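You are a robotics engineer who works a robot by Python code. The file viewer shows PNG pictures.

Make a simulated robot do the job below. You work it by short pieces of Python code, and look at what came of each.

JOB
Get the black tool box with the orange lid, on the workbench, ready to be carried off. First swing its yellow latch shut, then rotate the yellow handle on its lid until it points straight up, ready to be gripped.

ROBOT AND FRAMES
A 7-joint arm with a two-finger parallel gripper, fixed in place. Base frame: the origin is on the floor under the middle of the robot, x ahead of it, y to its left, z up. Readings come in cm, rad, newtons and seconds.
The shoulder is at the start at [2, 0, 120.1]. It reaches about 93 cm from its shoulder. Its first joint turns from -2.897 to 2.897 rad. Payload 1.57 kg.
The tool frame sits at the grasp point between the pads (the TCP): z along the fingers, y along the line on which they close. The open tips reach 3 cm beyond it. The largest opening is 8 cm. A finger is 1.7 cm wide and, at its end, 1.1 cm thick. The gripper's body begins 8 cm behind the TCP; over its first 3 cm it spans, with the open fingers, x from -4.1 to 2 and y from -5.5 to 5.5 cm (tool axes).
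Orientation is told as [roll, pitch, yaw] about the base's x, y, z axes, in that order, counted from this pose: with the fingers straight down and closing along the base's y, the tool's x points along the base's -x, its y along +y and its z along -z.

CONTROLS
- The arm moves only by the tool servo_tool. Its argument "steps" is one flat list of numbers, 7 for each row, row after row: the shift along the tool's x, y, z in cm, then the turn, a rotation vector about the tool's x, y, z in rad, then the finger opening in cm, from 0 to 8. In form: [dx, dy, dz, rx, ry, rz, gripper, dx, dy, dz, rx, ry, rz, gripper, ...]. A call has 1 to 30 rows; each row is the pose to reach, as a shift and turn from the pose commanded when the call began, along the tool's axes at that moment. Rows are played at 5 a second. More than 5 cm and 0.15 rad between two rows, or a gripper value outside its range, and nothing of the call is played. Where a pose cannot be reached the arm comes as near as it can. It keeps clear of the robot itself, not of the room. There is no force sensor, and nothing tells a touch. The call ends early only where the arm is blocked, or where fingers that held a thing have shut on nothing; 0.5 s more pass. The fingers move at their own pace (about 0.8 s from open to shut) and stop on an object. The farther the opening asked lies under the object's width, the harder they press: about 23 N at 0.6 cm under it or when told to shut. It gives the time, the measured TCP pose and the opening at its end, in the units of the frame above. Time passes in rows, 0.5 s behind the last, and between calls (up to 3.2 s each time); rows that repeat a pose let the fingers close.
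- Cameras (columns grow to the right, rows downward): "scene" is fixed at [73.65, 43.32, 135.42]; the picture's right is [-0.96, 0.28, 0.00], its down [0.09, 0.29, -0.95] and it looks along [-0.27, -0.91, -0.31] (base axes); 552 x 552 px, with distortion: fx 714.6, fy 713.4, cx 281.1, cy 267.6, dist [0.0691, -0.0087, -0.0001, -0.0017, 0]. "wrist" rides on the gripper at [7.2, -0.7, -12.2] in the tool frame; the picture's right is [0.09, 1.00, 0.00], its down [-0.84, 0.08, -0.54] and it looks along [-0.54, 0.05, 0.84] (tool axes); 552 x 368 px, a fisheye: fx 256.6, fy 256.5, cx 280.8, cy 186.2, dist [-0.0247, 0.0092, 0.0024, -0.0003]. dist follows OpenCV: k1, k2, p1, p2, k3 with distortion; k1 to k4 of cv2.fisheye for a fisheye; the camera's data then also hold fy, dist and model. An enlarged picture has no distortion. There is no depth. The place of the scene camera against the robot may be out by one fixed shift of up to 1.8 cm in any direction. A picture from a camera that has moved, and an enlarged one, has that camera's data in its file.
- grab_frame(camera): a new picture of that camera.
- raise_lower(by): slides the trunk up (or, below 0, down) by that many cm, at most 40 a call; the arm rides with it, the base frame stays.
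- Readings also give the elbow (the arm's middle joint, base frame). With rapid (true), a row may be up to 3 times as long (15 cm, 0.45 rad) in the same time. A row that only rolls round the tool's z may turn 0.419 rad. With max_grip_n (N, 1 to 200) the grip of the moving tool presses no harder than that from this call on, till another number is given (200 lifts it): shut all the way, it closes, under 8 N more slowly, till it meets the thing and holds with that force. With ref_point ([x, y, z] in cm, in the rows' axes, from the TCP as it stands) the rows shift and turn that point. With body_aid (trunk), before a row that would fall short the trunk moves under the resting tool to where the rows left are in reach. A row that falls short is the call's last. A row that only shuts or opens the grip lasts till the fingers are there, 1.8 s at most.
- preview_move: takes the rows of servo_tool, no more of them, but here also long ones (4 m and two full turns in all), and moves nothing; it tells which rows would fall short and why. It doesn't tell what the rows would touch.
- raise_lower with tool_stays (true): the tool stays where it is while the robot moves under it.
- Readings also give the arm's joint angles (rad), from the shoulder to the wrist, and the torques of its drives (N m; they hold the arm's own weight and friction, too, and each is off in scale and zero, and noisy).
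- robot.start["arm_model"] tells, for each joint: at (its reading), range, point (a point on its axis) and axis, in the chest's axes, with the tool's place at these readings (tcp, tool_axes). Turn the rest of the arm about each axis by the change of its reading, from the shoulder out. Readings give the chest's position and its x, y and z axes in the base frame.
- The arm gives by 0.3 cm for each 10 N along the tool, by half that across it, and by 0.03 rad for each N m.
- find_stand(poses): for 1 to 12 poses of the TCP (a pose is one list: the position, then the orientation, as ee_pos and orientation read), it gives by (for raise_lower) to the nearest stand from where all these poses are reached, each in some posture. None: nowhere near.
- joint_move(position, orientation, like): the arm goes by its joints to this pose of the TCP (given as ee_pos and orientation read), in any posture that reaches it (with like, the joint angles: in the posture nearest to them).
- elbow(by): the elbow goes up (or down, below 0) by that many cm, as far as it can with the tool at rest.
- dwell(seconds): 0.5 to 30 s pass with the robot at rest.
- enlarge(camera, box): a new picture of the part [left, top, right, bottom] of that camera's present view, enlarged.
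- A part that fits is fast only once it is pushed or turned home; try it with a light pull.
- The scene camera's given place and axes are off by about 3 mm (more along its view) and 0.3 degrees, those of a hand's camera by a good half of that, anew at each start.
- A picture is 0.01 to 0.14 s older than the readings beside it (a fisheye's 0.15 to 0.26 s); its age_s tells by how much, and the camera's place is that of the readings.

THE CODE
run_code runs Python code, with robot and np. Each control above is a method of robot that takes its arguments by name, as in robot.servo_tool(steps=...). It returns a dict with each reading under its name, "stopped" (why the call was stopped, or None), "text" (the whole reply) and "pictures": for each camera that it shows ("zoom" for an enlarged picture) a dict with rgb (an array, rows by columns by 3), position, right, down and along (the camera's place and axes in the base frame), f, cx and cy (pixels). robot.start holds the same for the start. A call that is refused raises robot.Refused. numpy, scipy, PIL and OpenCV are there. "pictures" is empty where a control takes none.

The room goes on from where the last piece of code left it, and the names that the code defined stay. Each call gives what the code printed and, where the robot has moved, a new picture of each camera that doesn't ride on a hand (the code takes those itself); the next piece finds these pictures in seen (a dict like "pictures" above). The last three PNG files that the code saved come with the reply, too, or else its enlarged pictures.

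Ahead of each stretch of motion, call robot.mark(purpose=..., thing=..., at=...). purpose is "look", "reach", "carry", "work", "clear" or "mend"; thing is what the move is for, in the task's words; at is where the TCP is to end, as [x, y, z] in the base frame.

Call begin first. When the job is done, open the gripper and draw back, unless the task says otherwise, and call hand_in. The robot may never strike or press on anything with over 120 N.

Request:
begin()

```text
The code runs in /workdir/runs/start0.
t: 0.0
ee_pos: [25.74, -37.56, 127.66]
orientation: [-0.001, -0.001, 0.0]
width: 8.01
joint angles: [0.878, 0.204, -0.154, 1.606, 0.031, 1.335, -1.037]
joint torques: [0.38, -12.0, -0.51, -6.01, 0.05, -0.04, -0.03]
elbow: [8.63, -8.52, 154.73]
trunk travel left (down, up): [-38.1, 9.9]
chest position: [-0.03, -0.01, 120.07]
chest axes: [[1.0, 0.0, 0.0], [0.0, 1.0, 0.0], [0.0, 0.0, 1.0]]
at 0 s; pictures: scene
```

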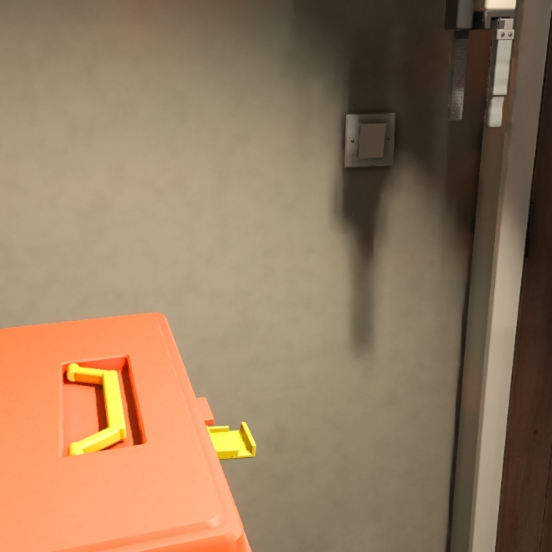

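```python
import pprint
s=robot.start
for k,v in s.items():
    if k not in('pictures',): print(k, v)
for k,v in s['pictures'].items():
    print(k,{a:b for a,b in v.items() if a!='rgb'})
from PIL import Image
r=robot.grab_frame(camera='wrist')
print(r['text'])
w=r['pictures']['wrist']
print({a:b for a,b in w.items() if a!='rgb'})
Image.fromarray(w['rgb']).resize((1104,736),Image.LANCZOS).save('w0.png')
z=robot.enlarge(camera='scene',box=[30,300,290,560-8])
print(z['text'])
Image.fromarray(z['pictures']['zoom']['rgb']).save('z0.png')
print({a:b for a,b in z['pictures']['zoom'].items() if a!='rgb'})
```

```text
stopped None
text t: 0.0
ee_pos: [25.74, -37.56, 127.66]
orientation: [-0.001, -0.001, 0.0]
width: 8.01
joint angles: [0.878, 0.204, -0.154, 1.606, 0.031, 1.335, -1.037]
joint torques: [0.38, -12.0, -0.51, -6.01, 0.05, -0.04, -0.03]
elbow: [8.63, -8.52, 154.73]
trunk travel left (down, up): [-38.1, 9.9]
chest position: [-0.03, -0.01, 120.07]
chest axes: [[1.0, 0.0, 0.0], [0.0, 1.0, 0.0], [0.0, 0.0, 1.0]]
t 0.0
ee_pos [25.74, -37.56, 127.66]
orientation [-0.001, -0.001, 0.0]
width 8.01
joint angles [0.878, 0.204, -0.154, 1.606, 0.031, 1.335, -1.037]
joint torques [0.38, -12.0, -0.51, -6.01, 0.05, -0.04, -0.03]
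elbow [8.63, -8.52, 154.73]
trunk travel left (down, up) [-38.1, 9.9]
chest position [-0.03, -0.01, 120.07]
chest axes [[1.0, 0.0, 0.0], [0.0, 1.0, 0.0], [0.0, 0.0, 1.0]]
arm_model {'at': [0.87825, 0.20385, -0.15429, 1.60483, 0.03229, 1.335, -1.03707], 'range': [[-2.86234, 2.86234], [-1.46608, 2.05949], [-2.56563, 2.56563], [0.03491, 2.56563], [-2.86234, 2.86234], [-2.00713, 2.00713], [-3.00197, 3.00197]], 'point': [[2.0, 0.0, -14.0], [2.0, 0.0, 0.0], [3.4, -1.68, 10.58], [8.36, -8.49, 34.57], [14.25, -18.23, 35.36], [25.69, -37.58, 29.96], [25.69, -37.59, 22.96]], 'axis': [[0.0, 0.0, -1.0], [0.7697, 0.6385, 0.0], [0.1293, -0.1558, 0.9793], [0.8566, 0.515, -0.0311], [0.4948, -0.8371, -0.2333], [0.8609, 0.5088, 0.0002], [0.0003, -0.0001, -1.0]], 'slides': [False, False, False, False, False, False, False], 'tcp': [25.69, -37.59, 7.46], 'tool_axes': [[-1.0, -0.0001, -0.0003], [-0.0001, 1.0, -0.0001], [0.0003, -0.0001, -1.0]]}
scene {'position': array([ 73.65,  43.32, 135.42]), 'right': array([-0.9599,  0.2805,  0.    ]), 'down': array([ 0.0859,  0.2938, -0.952 ]), 'along': array([-0.267 , -0.9138, -0.3061]), 'f': 714.6, 'cx': 281.1, 'cy': 267.6, 'fy': 713.4, 'dist': array([ 0.0691, -0.0087, -0.0001, -0.0017,  0.    ]), 'model': 'radial', 'age_s': 0.029}
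wrist {'position': array([ 18.57, -38.4 , 139.75]), 'right': array([-9.180e-02,  9.957e-01, -2.000e-04]), 'down': array([0.8372, 0.0774, 0.5415]), 'along': array([ 0.5392,  0.0495, -0.8407]), 'f': 256.6, 'cx': 280.8, 'cy': 186.2, 'fy': 256.5, 'dist': array([-0.0247,  0.0092,  0.0024, -0.0003]), 'model': 'fisheye', 'age_s': 0.229}
taken
{'position': array([ 18.57, -38.4 , 139.75]), 'right': array([-9.180e-02,  9.957e-01, -2.000e-04]), 'down': array([0.8372, 0.0774, 0.5415]), 'along': array([ 0.5392,  0.0495, -0.8407]), 'f': 256.6, 'cx': 280.8, 'cy': 186.2, 'fy': 256.5, 'dist': array([-0.0247,  0.0092,  0.0024, -0.0003]), 'model': 'fisheye', 'age_s': 0.229}
2.14 times; it has an f, cx and cy of its own
{'position': array([ 73.65,  43.32, 135.42]), 'right': array([-0.9599,  0.2805,  0.    ]), 'down': array([ 0.0859,  0.2938, -0.952 ]), 'along': array([-0.267 , -0.9138, -0.3061]), 'f': 1531.5, 'cx': 532.6, 'cy': -58.5, 'age_s': 0.029}
at 0 s; pictures: w0.png, z0.png
```

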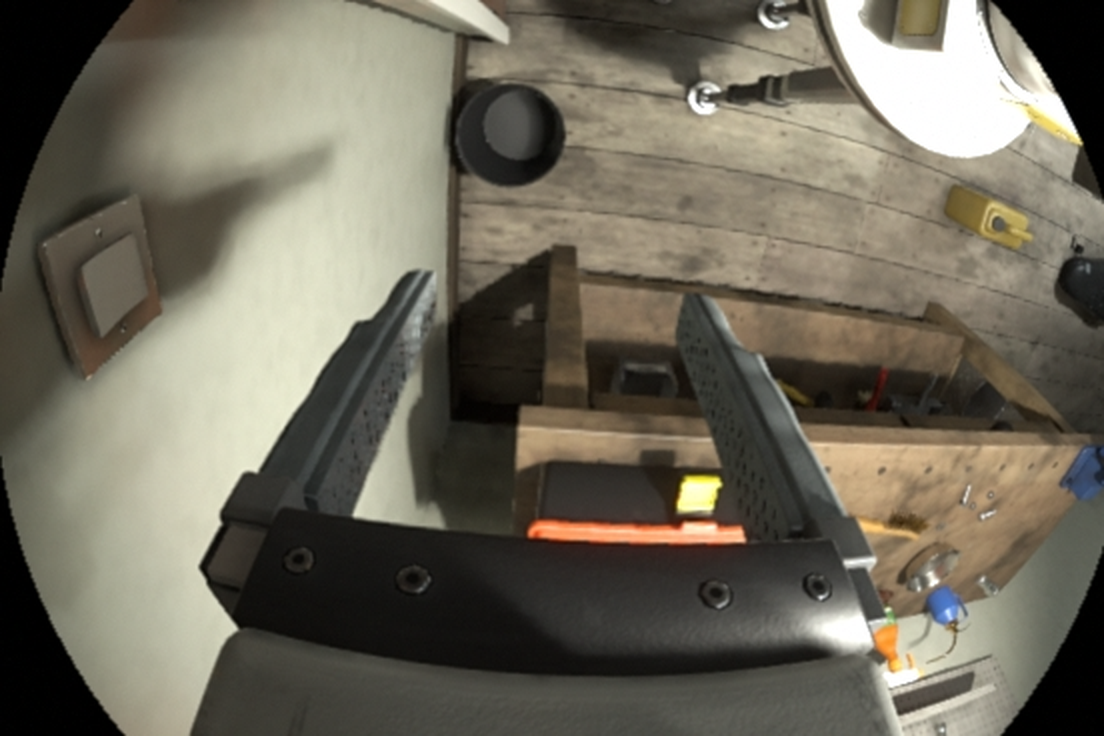

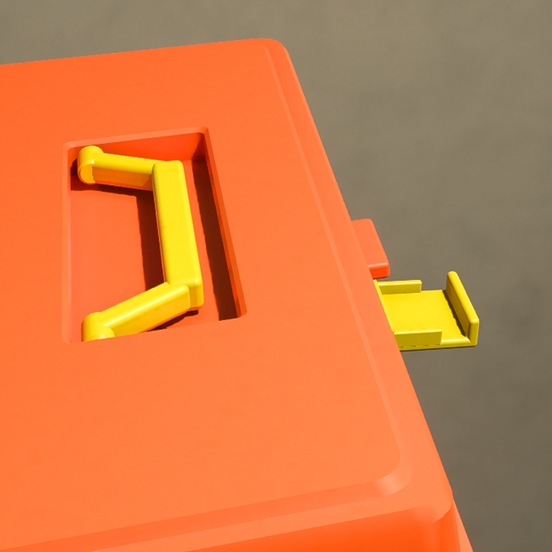

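```python
def meta(p): return {a:b for a,b in p.items() if a!='rgb'}
Z={}
def zoom(name,cam,box,scale=2):
    z=robot.enlarge(camera=cam,box=box); p=z['pictures']['zoom']; Z[name]=p
    im=Image.fromarray(p['rgb']); im=im.resize((im.width*scale,im.height*scale),Image.LANCZOS); im.save(name+'.png')
    print(name,z['text'],meta(p),p['rgb'].shape)
    return p
zoom('s_latch','scene',[180,380,272,472])
zoom('s_handle','scene',[45,345,165,465])
zoom('w_latch','wrist',[305,215,395,275])
```

```text
s_latch 6.02 times; it has an f, cx and cy of its own {'position': array([ 73.65,  43.32, 135.42]), 'right': array([-0.9599,  0.2805,  0.    ]), 'down': array([ 0.0859,  0.2938, -0.952 ]), 'along': array([-0.267 , -0.9138, -0.3061]), 'f': 4300.1, 'cx': 605.7, 'cy': -674.1, 'age_s': 0.029} (552, 552, 3)
s_handle 4.62 times; it has an f, cx and cy of its own {'position': array([ 73.65,  43.32, 135.42]), 'right': array([-0.9599,  0.2805,  0.    ]), 'down': array([ 0.0859,  0.2938, -0.952 ]), 'along': array([-0.267 , -0.9138, -0.3061]), 'f': 3301.8, 'cx': 1081.9, 'cy': -355.1, 'age_s': 0.029} (552, 552, 3)
w_latch 5.26 times; it has an f, cx and cy of its own {'position': array([ 18.57, -38.4 , 139.75]), 'right': array([-9.180e-02,  9.957e-01, -2.000e-04]), 'down': array([0.8372, 0.0774, 0.5415]), 'along': array([ 0.5392,  0.0495, -0.8407]), 'f': 1350.3, 'cx': -128.2, 'cy': -65.3, 'age_s': 0.229} (552, 552, 3)
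at 0 s; pictures: s_latch.png, s_handle.png, w_latch.png
```

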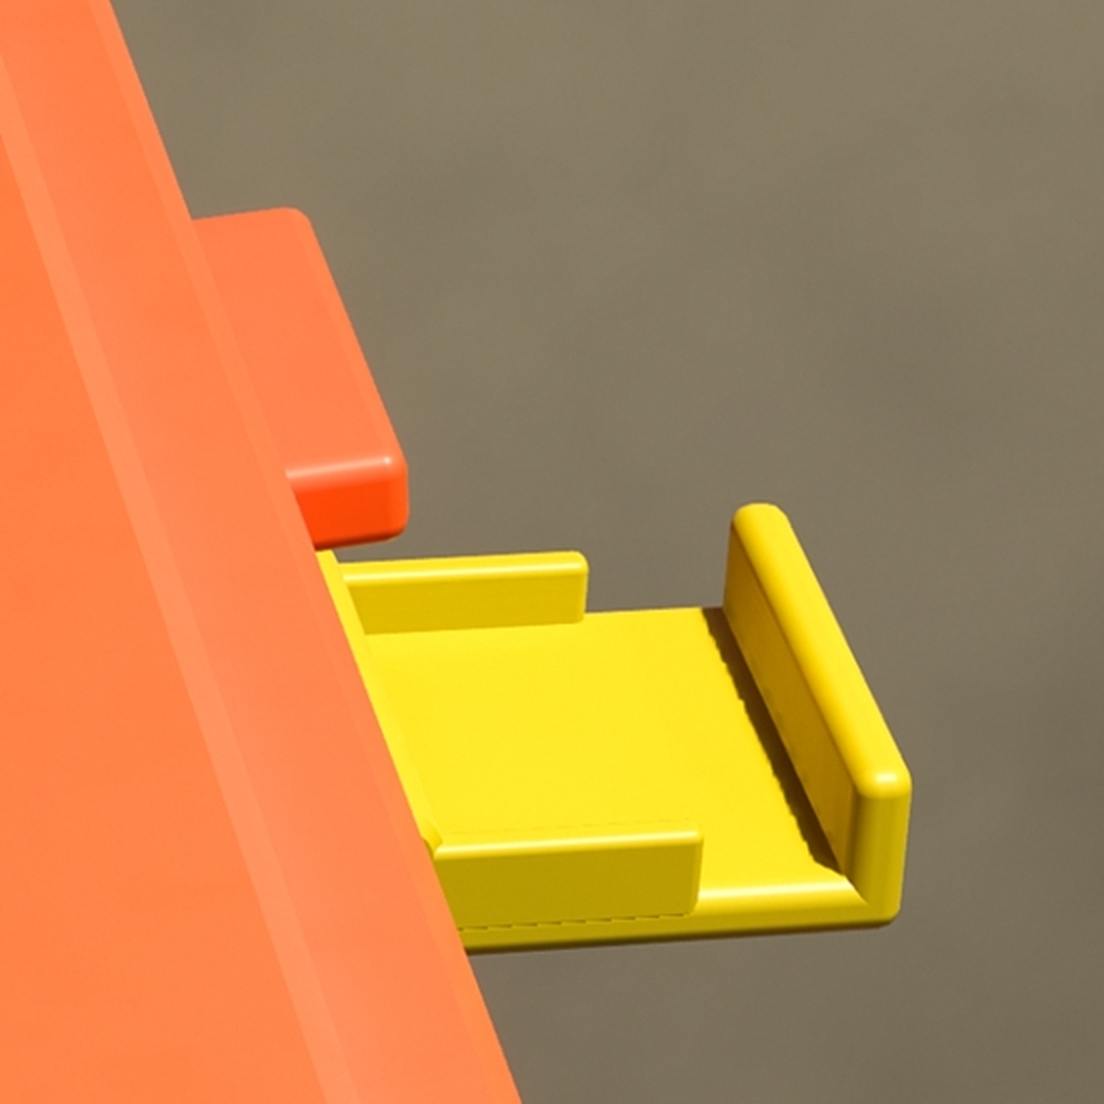

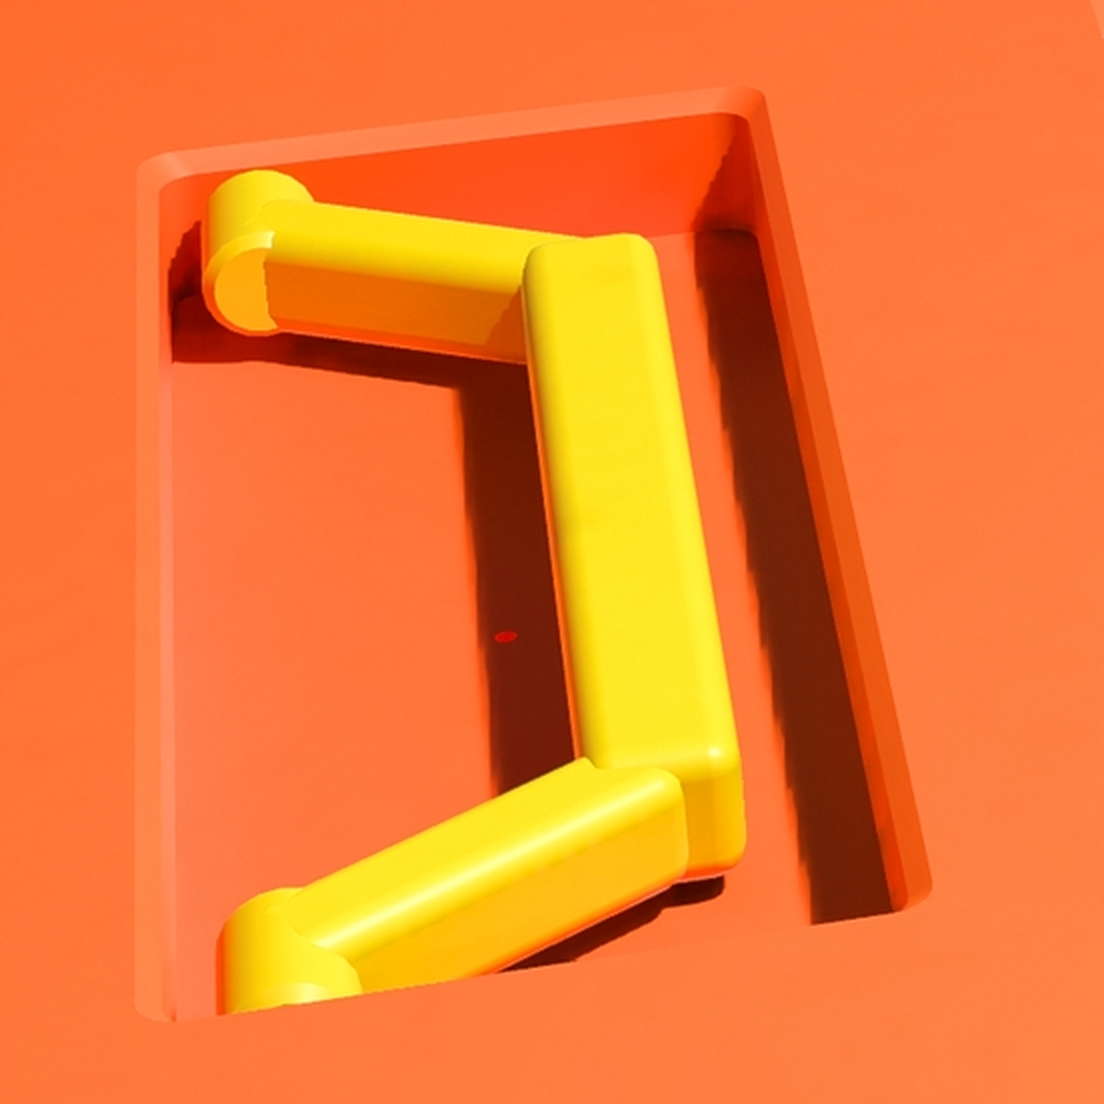

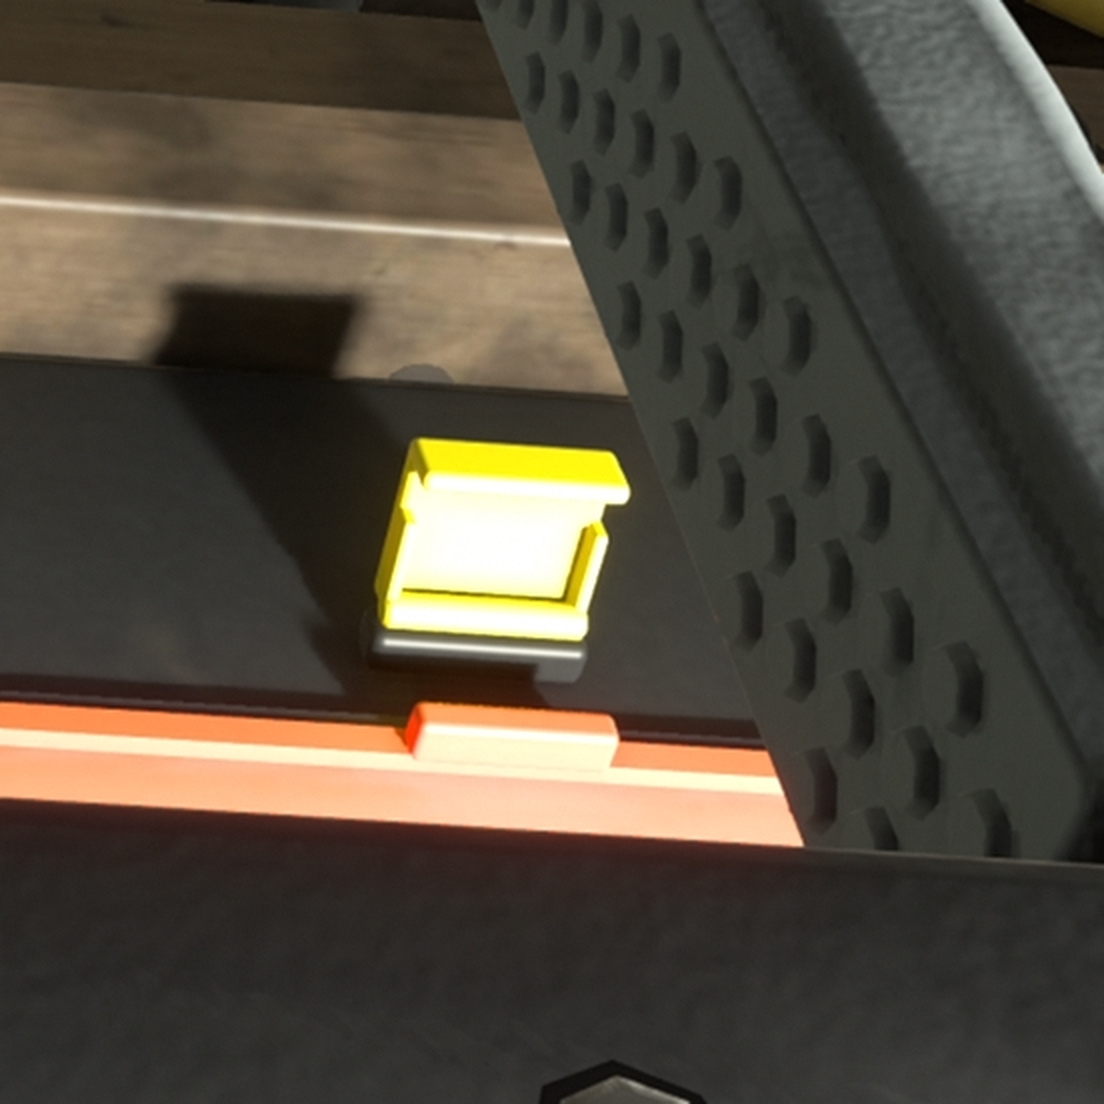

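```python
zoom('s_fing','scene',[420,0,552,135])
zoom('s_sw','scene',[325,95,417,187])
zoom('w_sw','wrist',[10,90,100,200])
```

```text
s_fing 4.13 times; it has an f, cx and cy of its own {'position': array([ 73.65,  43.32, 135.42]), 'right': array([-0.9599,  0.2805,  0.    ]), 'down': array([ 0.0859,  0.2938, -0.952 ]), 'along': array([-0.267 , -0.9138, -0.3061]), 'f': 2952.0, 'cx': -562.4, 'cy': 1094.7, 'age_s': 0.029} (552, 552, 3)
s_sw 6.01 times; it has an f, cx and cy of its own {'position': array([ 73.65,  43.32, 135.42]), 'right': array([-0.9599,  0.2805,  0.    ]), 'down': array([ 0.0859,  0.2938, -0.952 ]), 'along': array([-0.267 , -0.9138, -0.3061]), 'f': 4296.2, 'cx': -263.4, 'cy': 1035.5, 'age_s': 0.029} (552, 552, 3)
w_sw 0.96 times; it has an f, cx and cy of its own {'position': array([ 18.57, -38.4 , 139.75]), 'right': array([-9.180e-02,  9.957e-01, -2.000e-04]), 'down': array([0.8372, 0.0774, 0.5415]), 'along': array([ 0.5392,  0.0495, -0.8407]), 'f': 246.7, 'cx': 528.8, 'cy': 528.8, 'age_s': 0.229} (552, 552, 3)
at 0 s; pictures: s_fing.png, s_sw.png, w_sw.png
```

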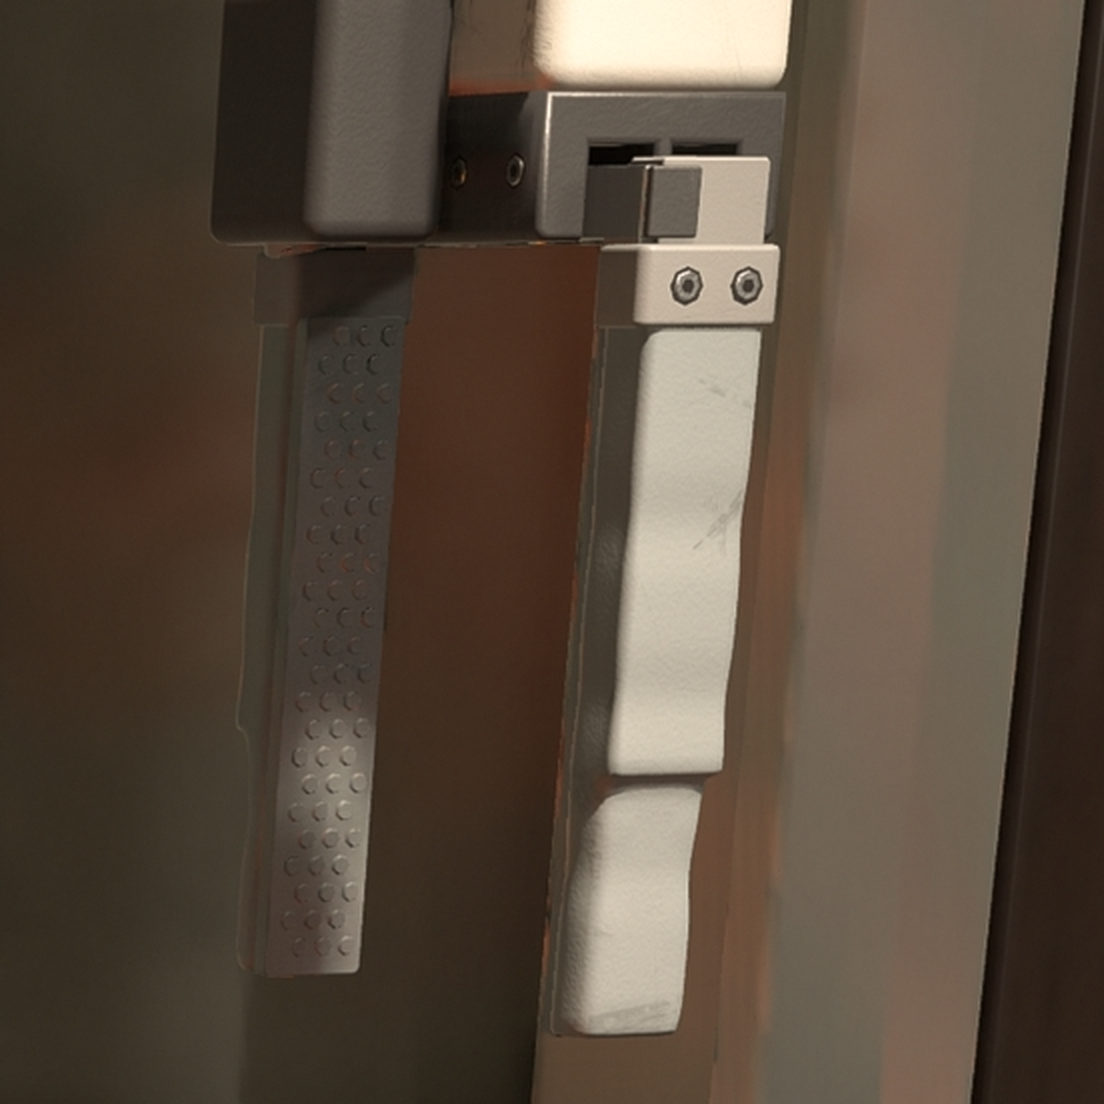

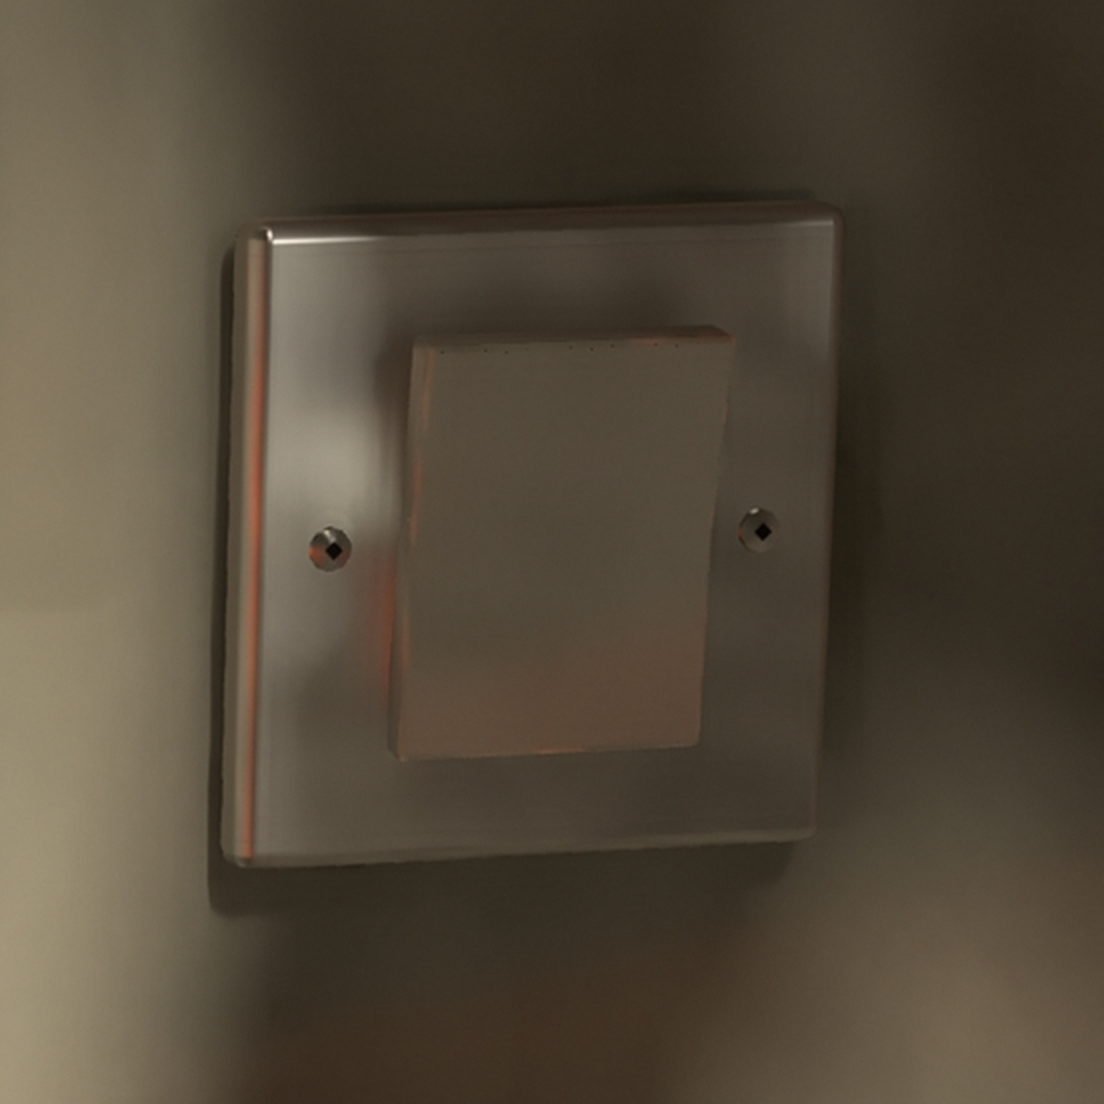

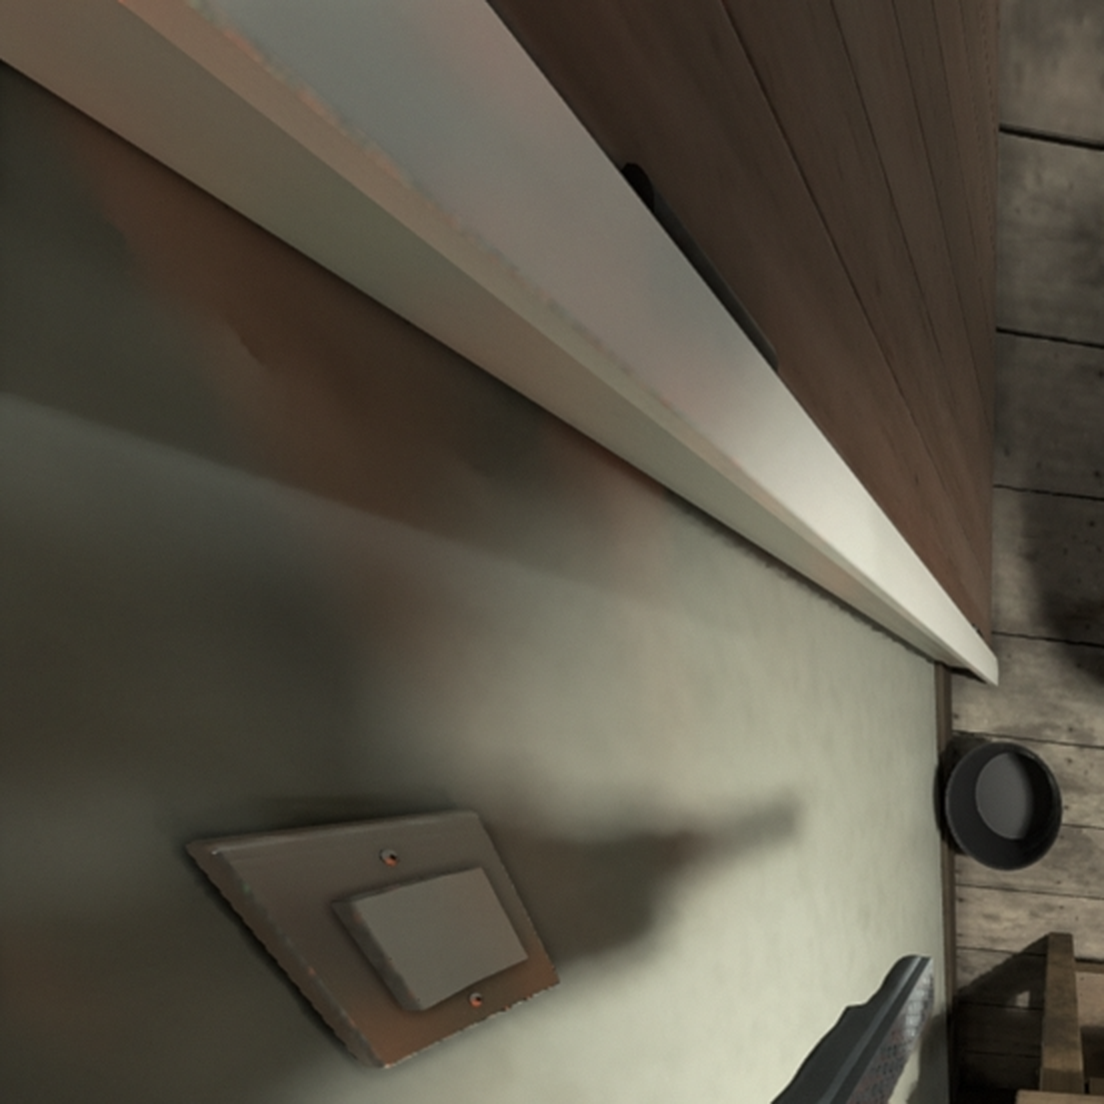

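```python
import cv2
from scipy.spatial.transform import Rotation as Rot
np.set_printoptions(precision=3,suppress=True)
def ray(p,u,v,sc=2):
    u=(u+0.5)/sc-0.5; v=(v+0.5)/sc-0.5
    m=p.get('model')
    if m is None:
        x=(u-p['cx'])/p['f']; y=(v-p['cy'])/p['f']
    else:
        K=np.array([[p['f'],0,p['cx']],[0,p['fy'],p['cy']],[0,0,1]])
        if m=='fisheye': x,y=cv2.fisheye.undistortPoints(np.array([[[u,v]]],float),K,np.array(p['dist']))[0,0]
        else: x,y=cv2.undistortPoints(np.array([[[u,v]]],float),K,np.array(p['dist']))[0,0]
    d=np.array(p['right'])*x+np.array(p['down'])*y+np.array(p['along'])
    return np.array(p['position'],float),d/np.linalg.norm(d)
def proj(p,X,sc=2,off=0):
    d=np.array(X)-np.array(p['position'])-off
    x,y,z=d@p['right'],d@p['down'],d@p['along']
    m=p.get('model')
    if m is None: u=p['cx']+p['f']*x/z; v=p['cy']+p['f']*y/z
    else:
        K=np.array([[p['f'],0,p['cx']],[0,p['fy'],p['cy']],[0,0,1]])
        P=np.array([[[x,y,z]]],float)
        if m=='fisheye': u,v=cv2.fisheye.projectPoints(P,np.zeros(3),np.zeros(3),K,np.array(p['dist']))[0][0,0]
        else: u,v=cv2.projectPoints(P,np.zeros(3),np.zeros(3),K,np.array(p['dist']))[0][0,0]
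    return np.array([(u+.5)*sc-.5,(v+.5)*sc-.5])
def tri(*rs):
    A=np.zeros((3,3));b=np.zeros(3)
    for o,d in rs:
        M=np.eye(3)-np.outer(d,d);A+=M;b+=M@o
    X=np.linalg.solve(A,b)
    return X,[ (np.eye(3)-np.outer(d,d))@(o-X) for o,d in rs]
def onz(r,z): o,d=r; return o+d*(z-o[2])/d[2]
tcp=np.array(s['ee_pos'])
for dy in(-4,4):
  for dx in(.85,-.85):
    print(dx,dy,proj(Z['s_fing'],tcp+[dx,dy,-3]))
print(proj(Z['s_fing'],tcp+[-.85,5.1,-3]),proj(Z['s_fing'],tcp+[.85,5.1,-3]))
print('screw',tri(ray(Z['s_sw'],331,549),ray(Z['w_sw'],476,1000)))
print('screw',tri(ray(Z['s_sw'],761,531),ray(Z['w_sw'],390,857)))
print('hook far top',tri(ray(Z['s_latch'],755,510),ray(Z['w_latch'],428,482)))
print('hook near top',tri(ray(Z['s_latch'],885,778),ray(Z['w_latch'],624,494)))
print('catch far top',tri(ray(Z['s_latch'],300,210),ray(Z['w_latch'],424,712)))
print('catch near top',tri(ray(Z['s_latch'],400,462),ray(Z['w_latch'],616,724)))
print('rib far',tri(ray(Z['s_latch'],582,556),ray(Z['w_latch'],408,518)))
print('rib near',tri(ray(Z['s_latch'],698,828),ray(Z['w_latch'],603,533)))
```

```text
0.85 -4 [ 225.846 1005.796]
-0.85 -4 [ 321.947 1002.337]
0.85 4 [ 494.32  1066.421]
-0.85 4 [ 597.128 1062.352]
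[ 638.643 1071.406] [ 534.842 1075.571]
screw (array([ 30.656, -63.394, 119.803]), [array([-0.013,  0.008, -0.017]), array([ 0.013, -0.008,  0.017])])
screw (array([ 24.56 , -63.266, 119.853]), [array([-0.04 ,  0.025, -0.043]), array([ 0.04 , -0.025,  0.043])])
hook far top (array([ 59.327, -19.873,  98.137]), [array([-0.085,  0.054, -0.059]), array([ 0.085, -0.054,  0.059])])
hook near top (array([ 59.303, -15.566,  98.101]), [array([-0.104,  0.067, -0.065]), array([ 0.104, -0.067,  0.065])])
catch far top (array([ 62.988, -19.898, 101.403]), [array([ 0.032, -0.02 ,  0.028]), array([-0.032,  0.02 , -0.028])])
catch near top (array([ 62.994, -15.729, 101.363]), [array([ 0.014, -0.009,  0.011]), array([-0.014,  0.009, -0.011])])
rib far (array([ 60.774, -19.947,  97.86 ]), [array([-0.049,  0.031, -0.035]), array([ 0.049, -0.031,  0.035])])
rib near (array([ 60.8  , -15.587,  97.865]), [array([-0.068,  0.044, -0.045]), array([ 0.068, -0.044,  0.045])])
at 0 s; pictures: none, as the robot has not moved
```

```python
def onp(r,ax,val): o,d=r; return o+d*(val-o[ax])/d[ax]
for uv in[(0,352),(630,397)]: print('box bottom',onp(ray(Z['w_latch'],*uv),0,64.6))
for uv in[(0,200),(568,241)]: print('bench edge',onp(ray(Z['w_latch'],*uv),2,83))
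for uv in[(0,730),(778,778)]: print('lid edge',onp(ray(Z['w_latch'],*uv),2,101.4))
yn=-15.45
for n,uv in dict(hto=(910,778),hti=(860,785),hbo=(898,922),pb=(465,953),pt=(700,897),ribt=(700,828),rib0=(440,845)).items(): print(n,onp(ray(Z['s_latch'],*uv),1,yn))
for n,uv in dict(ct=(407,465),cb=(407,535),cin=(287,478),cinb=(316,550)).items(): print(n,onp(ray(Z['s_latch'],*uv),1,-15.65))
for z in (102.5,103,103.5,104,104.5):
    c=[onz(ray(Z['s_handle'],*uv),z) for uv in[(135,155),(762,82),(936,905),(133,1026)]]
    print(z,np.mean(c,0),*c)
def Rtool(tilt,yaw=np.pi/2):
    # tilt: fingers lean from straight down toward +x
    R0=np.diag([-1.,1,-1])
    return Rot.from_rotvec([0,-tilt,0]).as_matrix()@Rot.from_rotvec([0,0,yaw]).as_matrix()@R0
def R2o(R): return Rot.from_matrix(R@np.diag([-1.,1,-1])).as_euler('xyz')
def o2R(o): return Rot.from_euler('xyz',o).as_matrix()@np.diag([-1.,1,-1])
P=[[53,-17.7,97]+list(R2o(Rtool(np.radians(55)))),[60,-17.7,102]+list(R2o(Rtool(np.radians(55)))),[71,-17.7,105]+list(R2o(Rtool(0))),[76,-17.7,108]+list(R2o(Rtool(np.radians(-30)))),[76,-17.7,120]+list(R2o(Rtool(0)))]
print(robot.find_stand(poses=P)['text'])
for p in P: print(np.array(p),robot.find_stand(poses=[p])['text'])
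```

```text
box bottom [ 64.6   -27.727  89.381]
box bottom [ 64.6   -11.621  89.436]
bench edge [ 64.938 -27.167  83.   ]
bench edge [ 64.944 -11.452  83.   ]
lid edge [ 64.316 -28.73  101.4  ]
lid edge [ 64.307 -11.809 101.4  ]
hto [ 59.005 -15.45   98.032]
hti [ 59.418 -15.45   98.04 ]
hbo [ 59.119 -15.45   96.725]
pb [ 62.666 -15.45   97.079]
pt [ 60.748 -15.45   97.247]
ribt [ 60.736 -15.45   97.876]
rib0 [ 62.839 -15.45   98.092]
ct [ 62.969 -15.65  101.389]
cb [ 62.987 -15.65  100.774]
cin [ 63.915 -15.65  101.427]
cinb [ 63.708 -15.65  100.76 ]
102.5 [ 73.086 -20.732 102.5  ] [ 76.648 -30.163 102.5  ] [ 69.509 -30.171 102.5  ] [ 69.53  -11.302 102.5  ] [ 76.659 -11.289 102.5  ]
103 [ 73.095 -19.759 103.   ] [ 76.602 -29.047 103.   ] [ 69.572 -29.055 103.   ] [ 69.592 -10.473 103.   ] [ 76.613 -10.46  103.   ]
103.5 [ 73.103 -18.786 103.5  ] [ 76.557 -27.931 103.5  ] [ 69.635 -27.939 103.5  ] [ 69.655  -9.643 103.5  ] [ 76.567  -9.631 103.5  ]
104 [ 73.112 -17.813 104.   ] [ 76.511 -26.815 104.   ] [ 69.698 -26.823 104.   ] [ 69.717  -8.813 104.   ] [ 76.522  -8.801 104.   ]
104.5 [ 73.121 -16.84  104.5  ] [ 76.466 -25.699 104.5  ] [ 69.76  -25.707 104.5  ] [ 69.78   -7.984 104.5  ] [ 76.476  -7.972 104.5  ]
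by: None
[ 53.    -17.7    97.     -0.96    0.      1.571] by: 0.0
[ 60.    -17.7   102.     -0.96    0.      1.571] by: 0.0
[ 71.    -17.7   105.      0.      0.      1.571] by: None
[ 76.    -17.7   108.      0.524   0.      1.571] by: None
[ 76.    -17.7   120.      0.      0.      1.571] by: None
at 0 s; pictures: scene
```

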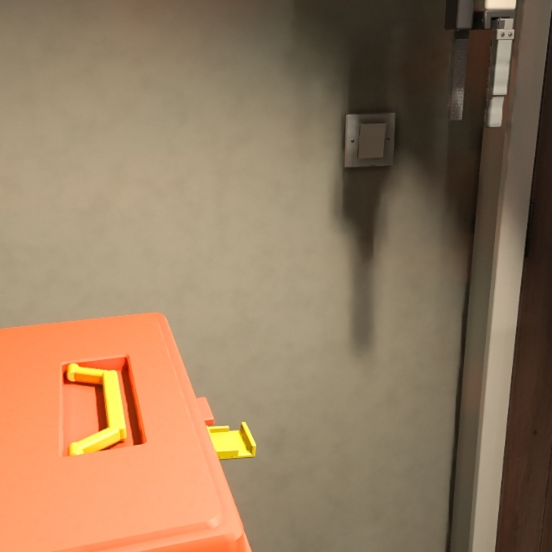

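```python
zoom('s_h1','scene',[52,335,144,427],scale=2)
zoom('s_h2','scene',[58,385,150,477],scale=2)
def crop(name,box,k,out,grid=True):
    im=Image.fromarray(Z[name]['rgb']).crop(box); im=im.resize((im.width*k,im.height*k),Image.BICUBIC); im.save(out)
for X in([70.3,-17.7,106],[74.5,-17.7,110]):
  for t in (5,10,15,20,25,30,40):
    print(X,t,robot.find_stand(poses=[X+list(R2o(Rtool(np.radians(t))))])['text'])
```

```text
s_h1 6.02 times; it has an f, cx and cy of its own {'position': array([ 73.65,  43.32, 135.42]), 'right': array([-0.96 ,  0.281,  0.   ]), 'down': array([ 0.086,  0.294, -0.952]), 'along': array([-0.267, -0.914, -0.306]), 'f': 4304.0, 'cx': 1369.4, 'cy': -403.5, 'age_s': 0.029} (552, 552, 3)
s_h2 6.03 times; it has an f, cx and cy of its own {'position': array([ 73.65,  43.32, 135.42]), 'right': array([-0.96 ,  0.281,  0.   ]), 'down': array([ 0.086,  0.294, -0.952]), 'along': array([-0.267, -0.914, -0.306]), 'f': 4311.8, 'cx': 1333.9, 'cy': -702.9, 'age_s': 0.029} (552, 552, 3)
[70.3, -17.7, 106] 5 by: None
[70.3, -17.7, 106] 10 by: None
[70.3, -17.7, 106] 15 by: 0.0
[70.3, -17.7, 106] 20 by: 0.0
[70.3, -17.7, 106] 25 by: 0.0
[70.3, -17.7, 106] 30 by: 0.0
[70.3, -17.7, 106] 40 by: 0.0
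[74.5, -17.7, 110] 5 by: None
[74.5, -17.7, 110] 10 by: None
[74.5, -17.7, 110] 15 by: None
[74.5, -17.7, 110] 20 by: None
[74.5, -17.7, 110] 25 by: 0.0
[74.5, -17.7, 110] 30 by: 0.0
[74.5, -17.7, 110] 40 by: 0.0
at 0 s; pictures: scene, s_h1.png, s_h2.png
```

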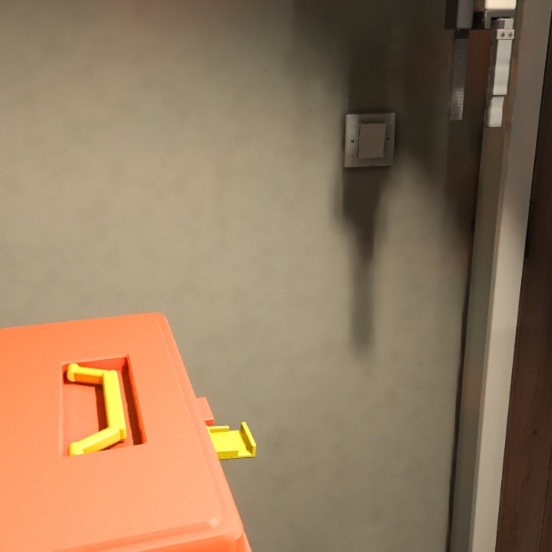

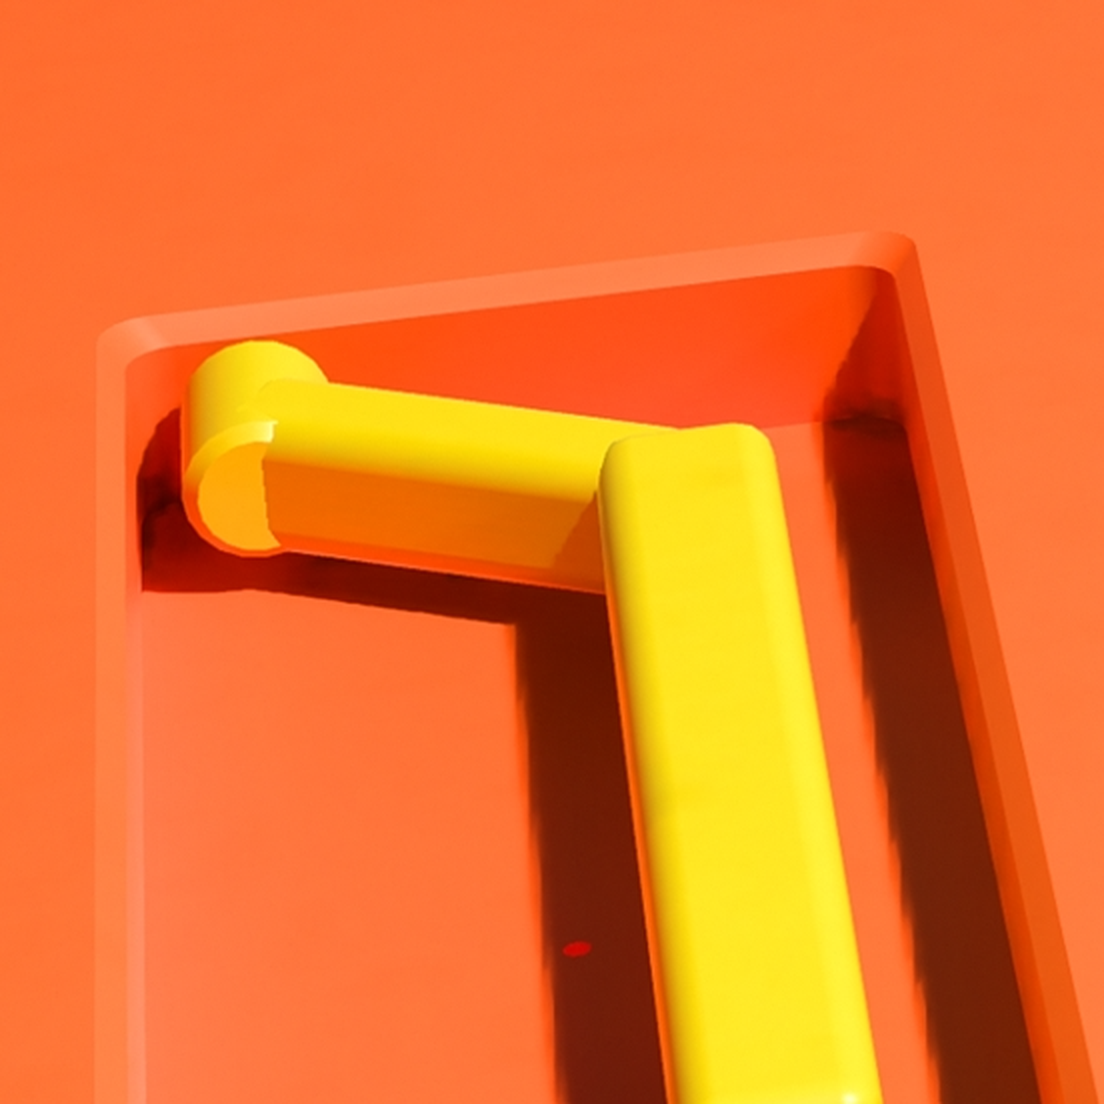

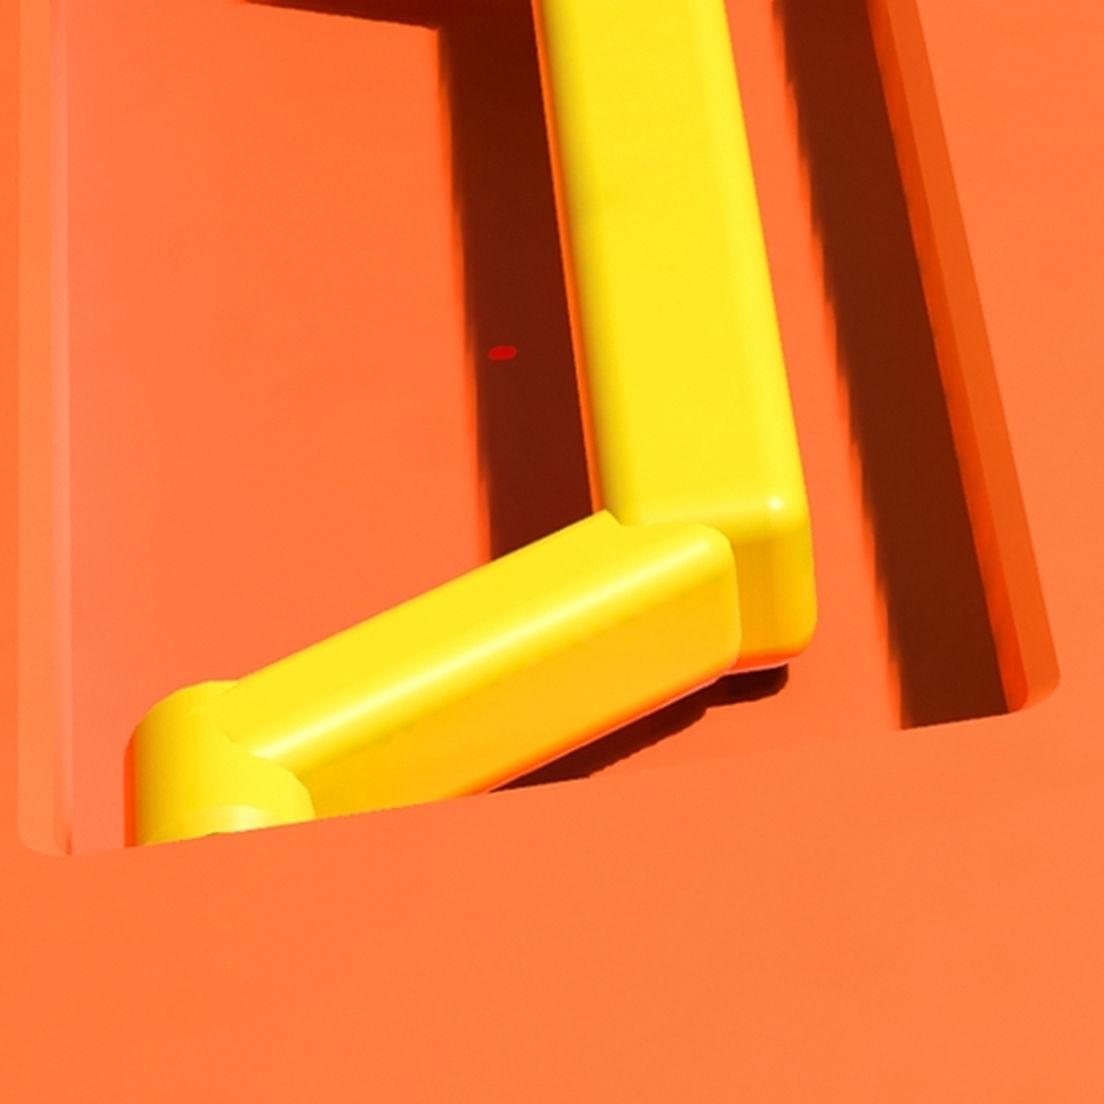

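```python
from scipy.optimize import brentq, least_squares
y0=-17.72
def sym(ra,rb):
    z=brentq(lambda z:onz(ra,z)[1]+onz(rb,z)[1]-2*y0,90,115); return onz(ra,z),onz(rb,z)
print('bar top',sym(ray(Z['s_h1'],690,433),ray(Z['s_h2'],700,503)))
print('knuckle top outer',sym(ray(Z['s_h1'],255,345),ray(Z['s_h2'],222,806)))
print('knuckle top inner',sym(ray(Z['s_h1'],255,421),ray(Z['s_h2'],215,688)))
print('recess top',sym(ray(Z['s_h1'],500,275),ray(Z['s_h2'],550,785)))
# knuckle inner face centre
for y in(-24,-24.3,-24.6): print('kn centre',onp(ray(Z['s_h1'],259,492),1,y),onp(ray(Z['s_h1'],183,492),1,y))
for y in(-26.3,-26.6): print('far wall',onp(ray(Z['s_h1'],800,274),1,y),onp(ray(Z['s_h1'],800,424),1,y),onp(ray(Z['s_h1'],897,285),1,y),onp(ray(Z['s_h1'],906,430),1,y),onp(ray(Z['s_h1'],125,370),1,y))
for y in(-12.5,-12.8): print('bar end',[onp(ray(Z['s_h2'],*uv),1,y) for uv in[(808,520),(817,635),(765,667),(760,520)]])
print('dot',onp(ray(Z['s_h2'],503,353),1,y0))
for z in(103.2,103.5,103.8): print('bar sides',onz(ray(Z['s_h1'],808,650),z),onz(ray(Z['s_h1'],617,650),z),onz(ray(Z['s_h2'],790,400),z),onz(ray(Z['s_h2'],578,400),z))
zoom('s_lid','scene',[100,300,290,490],scale=2)
zoom('s_lid2','scene',[160,440,272,552],scale=2)
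zoom('w_box','wrist',[250,190,400,280],scale=2)
```

```text
bar top (array([ 71.798, -23.233, 103.985]), array([ 71.892, -12.207, 103.985]))
knuckle top outer (array([ 75.215, -26.165, 103.898]), array([ 75.216,  -9.275, 103.898]))
knuckle top inner (array([ 75.239, -24.648, 103.902]), array([ 75.23 , -10.792, 103.902]))
recess top (array([ 73.171, -26.728, 104.026]), array([ 73.112,  -8.712, 104.026]))
kn centre [ 75.247 -24.    103.563] [ 75.842 -24.    103.645]
kn centre [ 75.254 -24.3   103.421] [ 75.851 -24.3   103.504]
kn centre [ 75.261 -24.6   103.279] [ 75.861 -24.6   103.362]
far wall [ 70.691 -26.3   103.902] [ 70.786 -26.3   102.495] [ 69.884 -26.3   103.693] [ 69.896 -26.3   102.316] [ 76.283 -26.3   103.747]
far wall [ 70.678 -26.6   103.767] [ 70.774 -26.6   102.353] [ 69.867 -26.6   103.556] [ 69.879 -26.6   102.173] [ 76.295 -26.6   103.61 ]
bar end [array([ 71.147, -12.5  , 103.561]), array([ 71.144, -12.5  , 102.629]), array([ 71.522, -12.5  , 102.433]), array([ 71.479, -12.5  , 103.616])]
bar end [array([ 71.133, -12.8  , 103.39 ]), array([ 71.131, -12.8  , 102.453]), array([ 71.511, -12.8  , 102.256]), array([ 71.467, -12.8  , 103.445])]
dot [ 73.091 -17.72  102.388]
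bar sides [ 71.091 -20.614 103.2  ] [ 72.56  -21.043 103.2  ] [ 71.104 -14.91  103.2  ] [ 72.608 -15.35  103.2  ]
bar sides [ 71.115 -20.018 103.5  ] [ 72.57  -20.444 103.5  ] [ 71.127 -14.368 103.5  ] [ 72.618 -14.804 103.5  ]
bar sides [ 71.139 -19.423 103.8  ] [ 72.58  -19.844 103.8  ] [ 71.151 -13.826 103.8  ] [ 72.627 -14.258 103.8  ]
s_lid 2.92 times; it has an f, cx and cy of its own {'position': array([ 73.65,  43.32, 135.42]), 'right': array([-0.96 ,  0.281,  0.   ]), 'down': array([ 0.086,  0.294, -0.952]), 'along': array([-0.267, -0.914, -0.306]), 'f': 2086.0, 'cx': 525.7, 'cy': -94.4, 'age_s': 0.029} (552, 552, 3)
s_lid2 4.96 times; it has an f, cx and cy of its own {'position': array([ 73.65,  43.32, 135.42]), 'right': array([-0.96 ,  0.281,  0.   ]), 'down': array([ 0.086,  0.294, -0.952]), 'along': array([-0.267, -0.914, -0.306]), 'f': 3542.4, 'cx': 595.8, 'cy': -848.2, 'age_s': 0.029} (552, 552, 3)
w_box 3.26 times; it has an f, cx and cy of its own {'position': array([ 18.57, -38.4 , 139.75]), 'right': array([-0.092,  0.996, -0.   ]), 'down': array([0.837, 0.077, 0.541]), 'along': array([ 0.539,  0.05 , -0.841]), 'f': 837.2, 'cx': 106.0, 'cy': 94.1, 'age_s': 0.229} (552, 552, 3)
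at 0 s; pictures: s_lid.png, s_lid2.png, w_box.png
```

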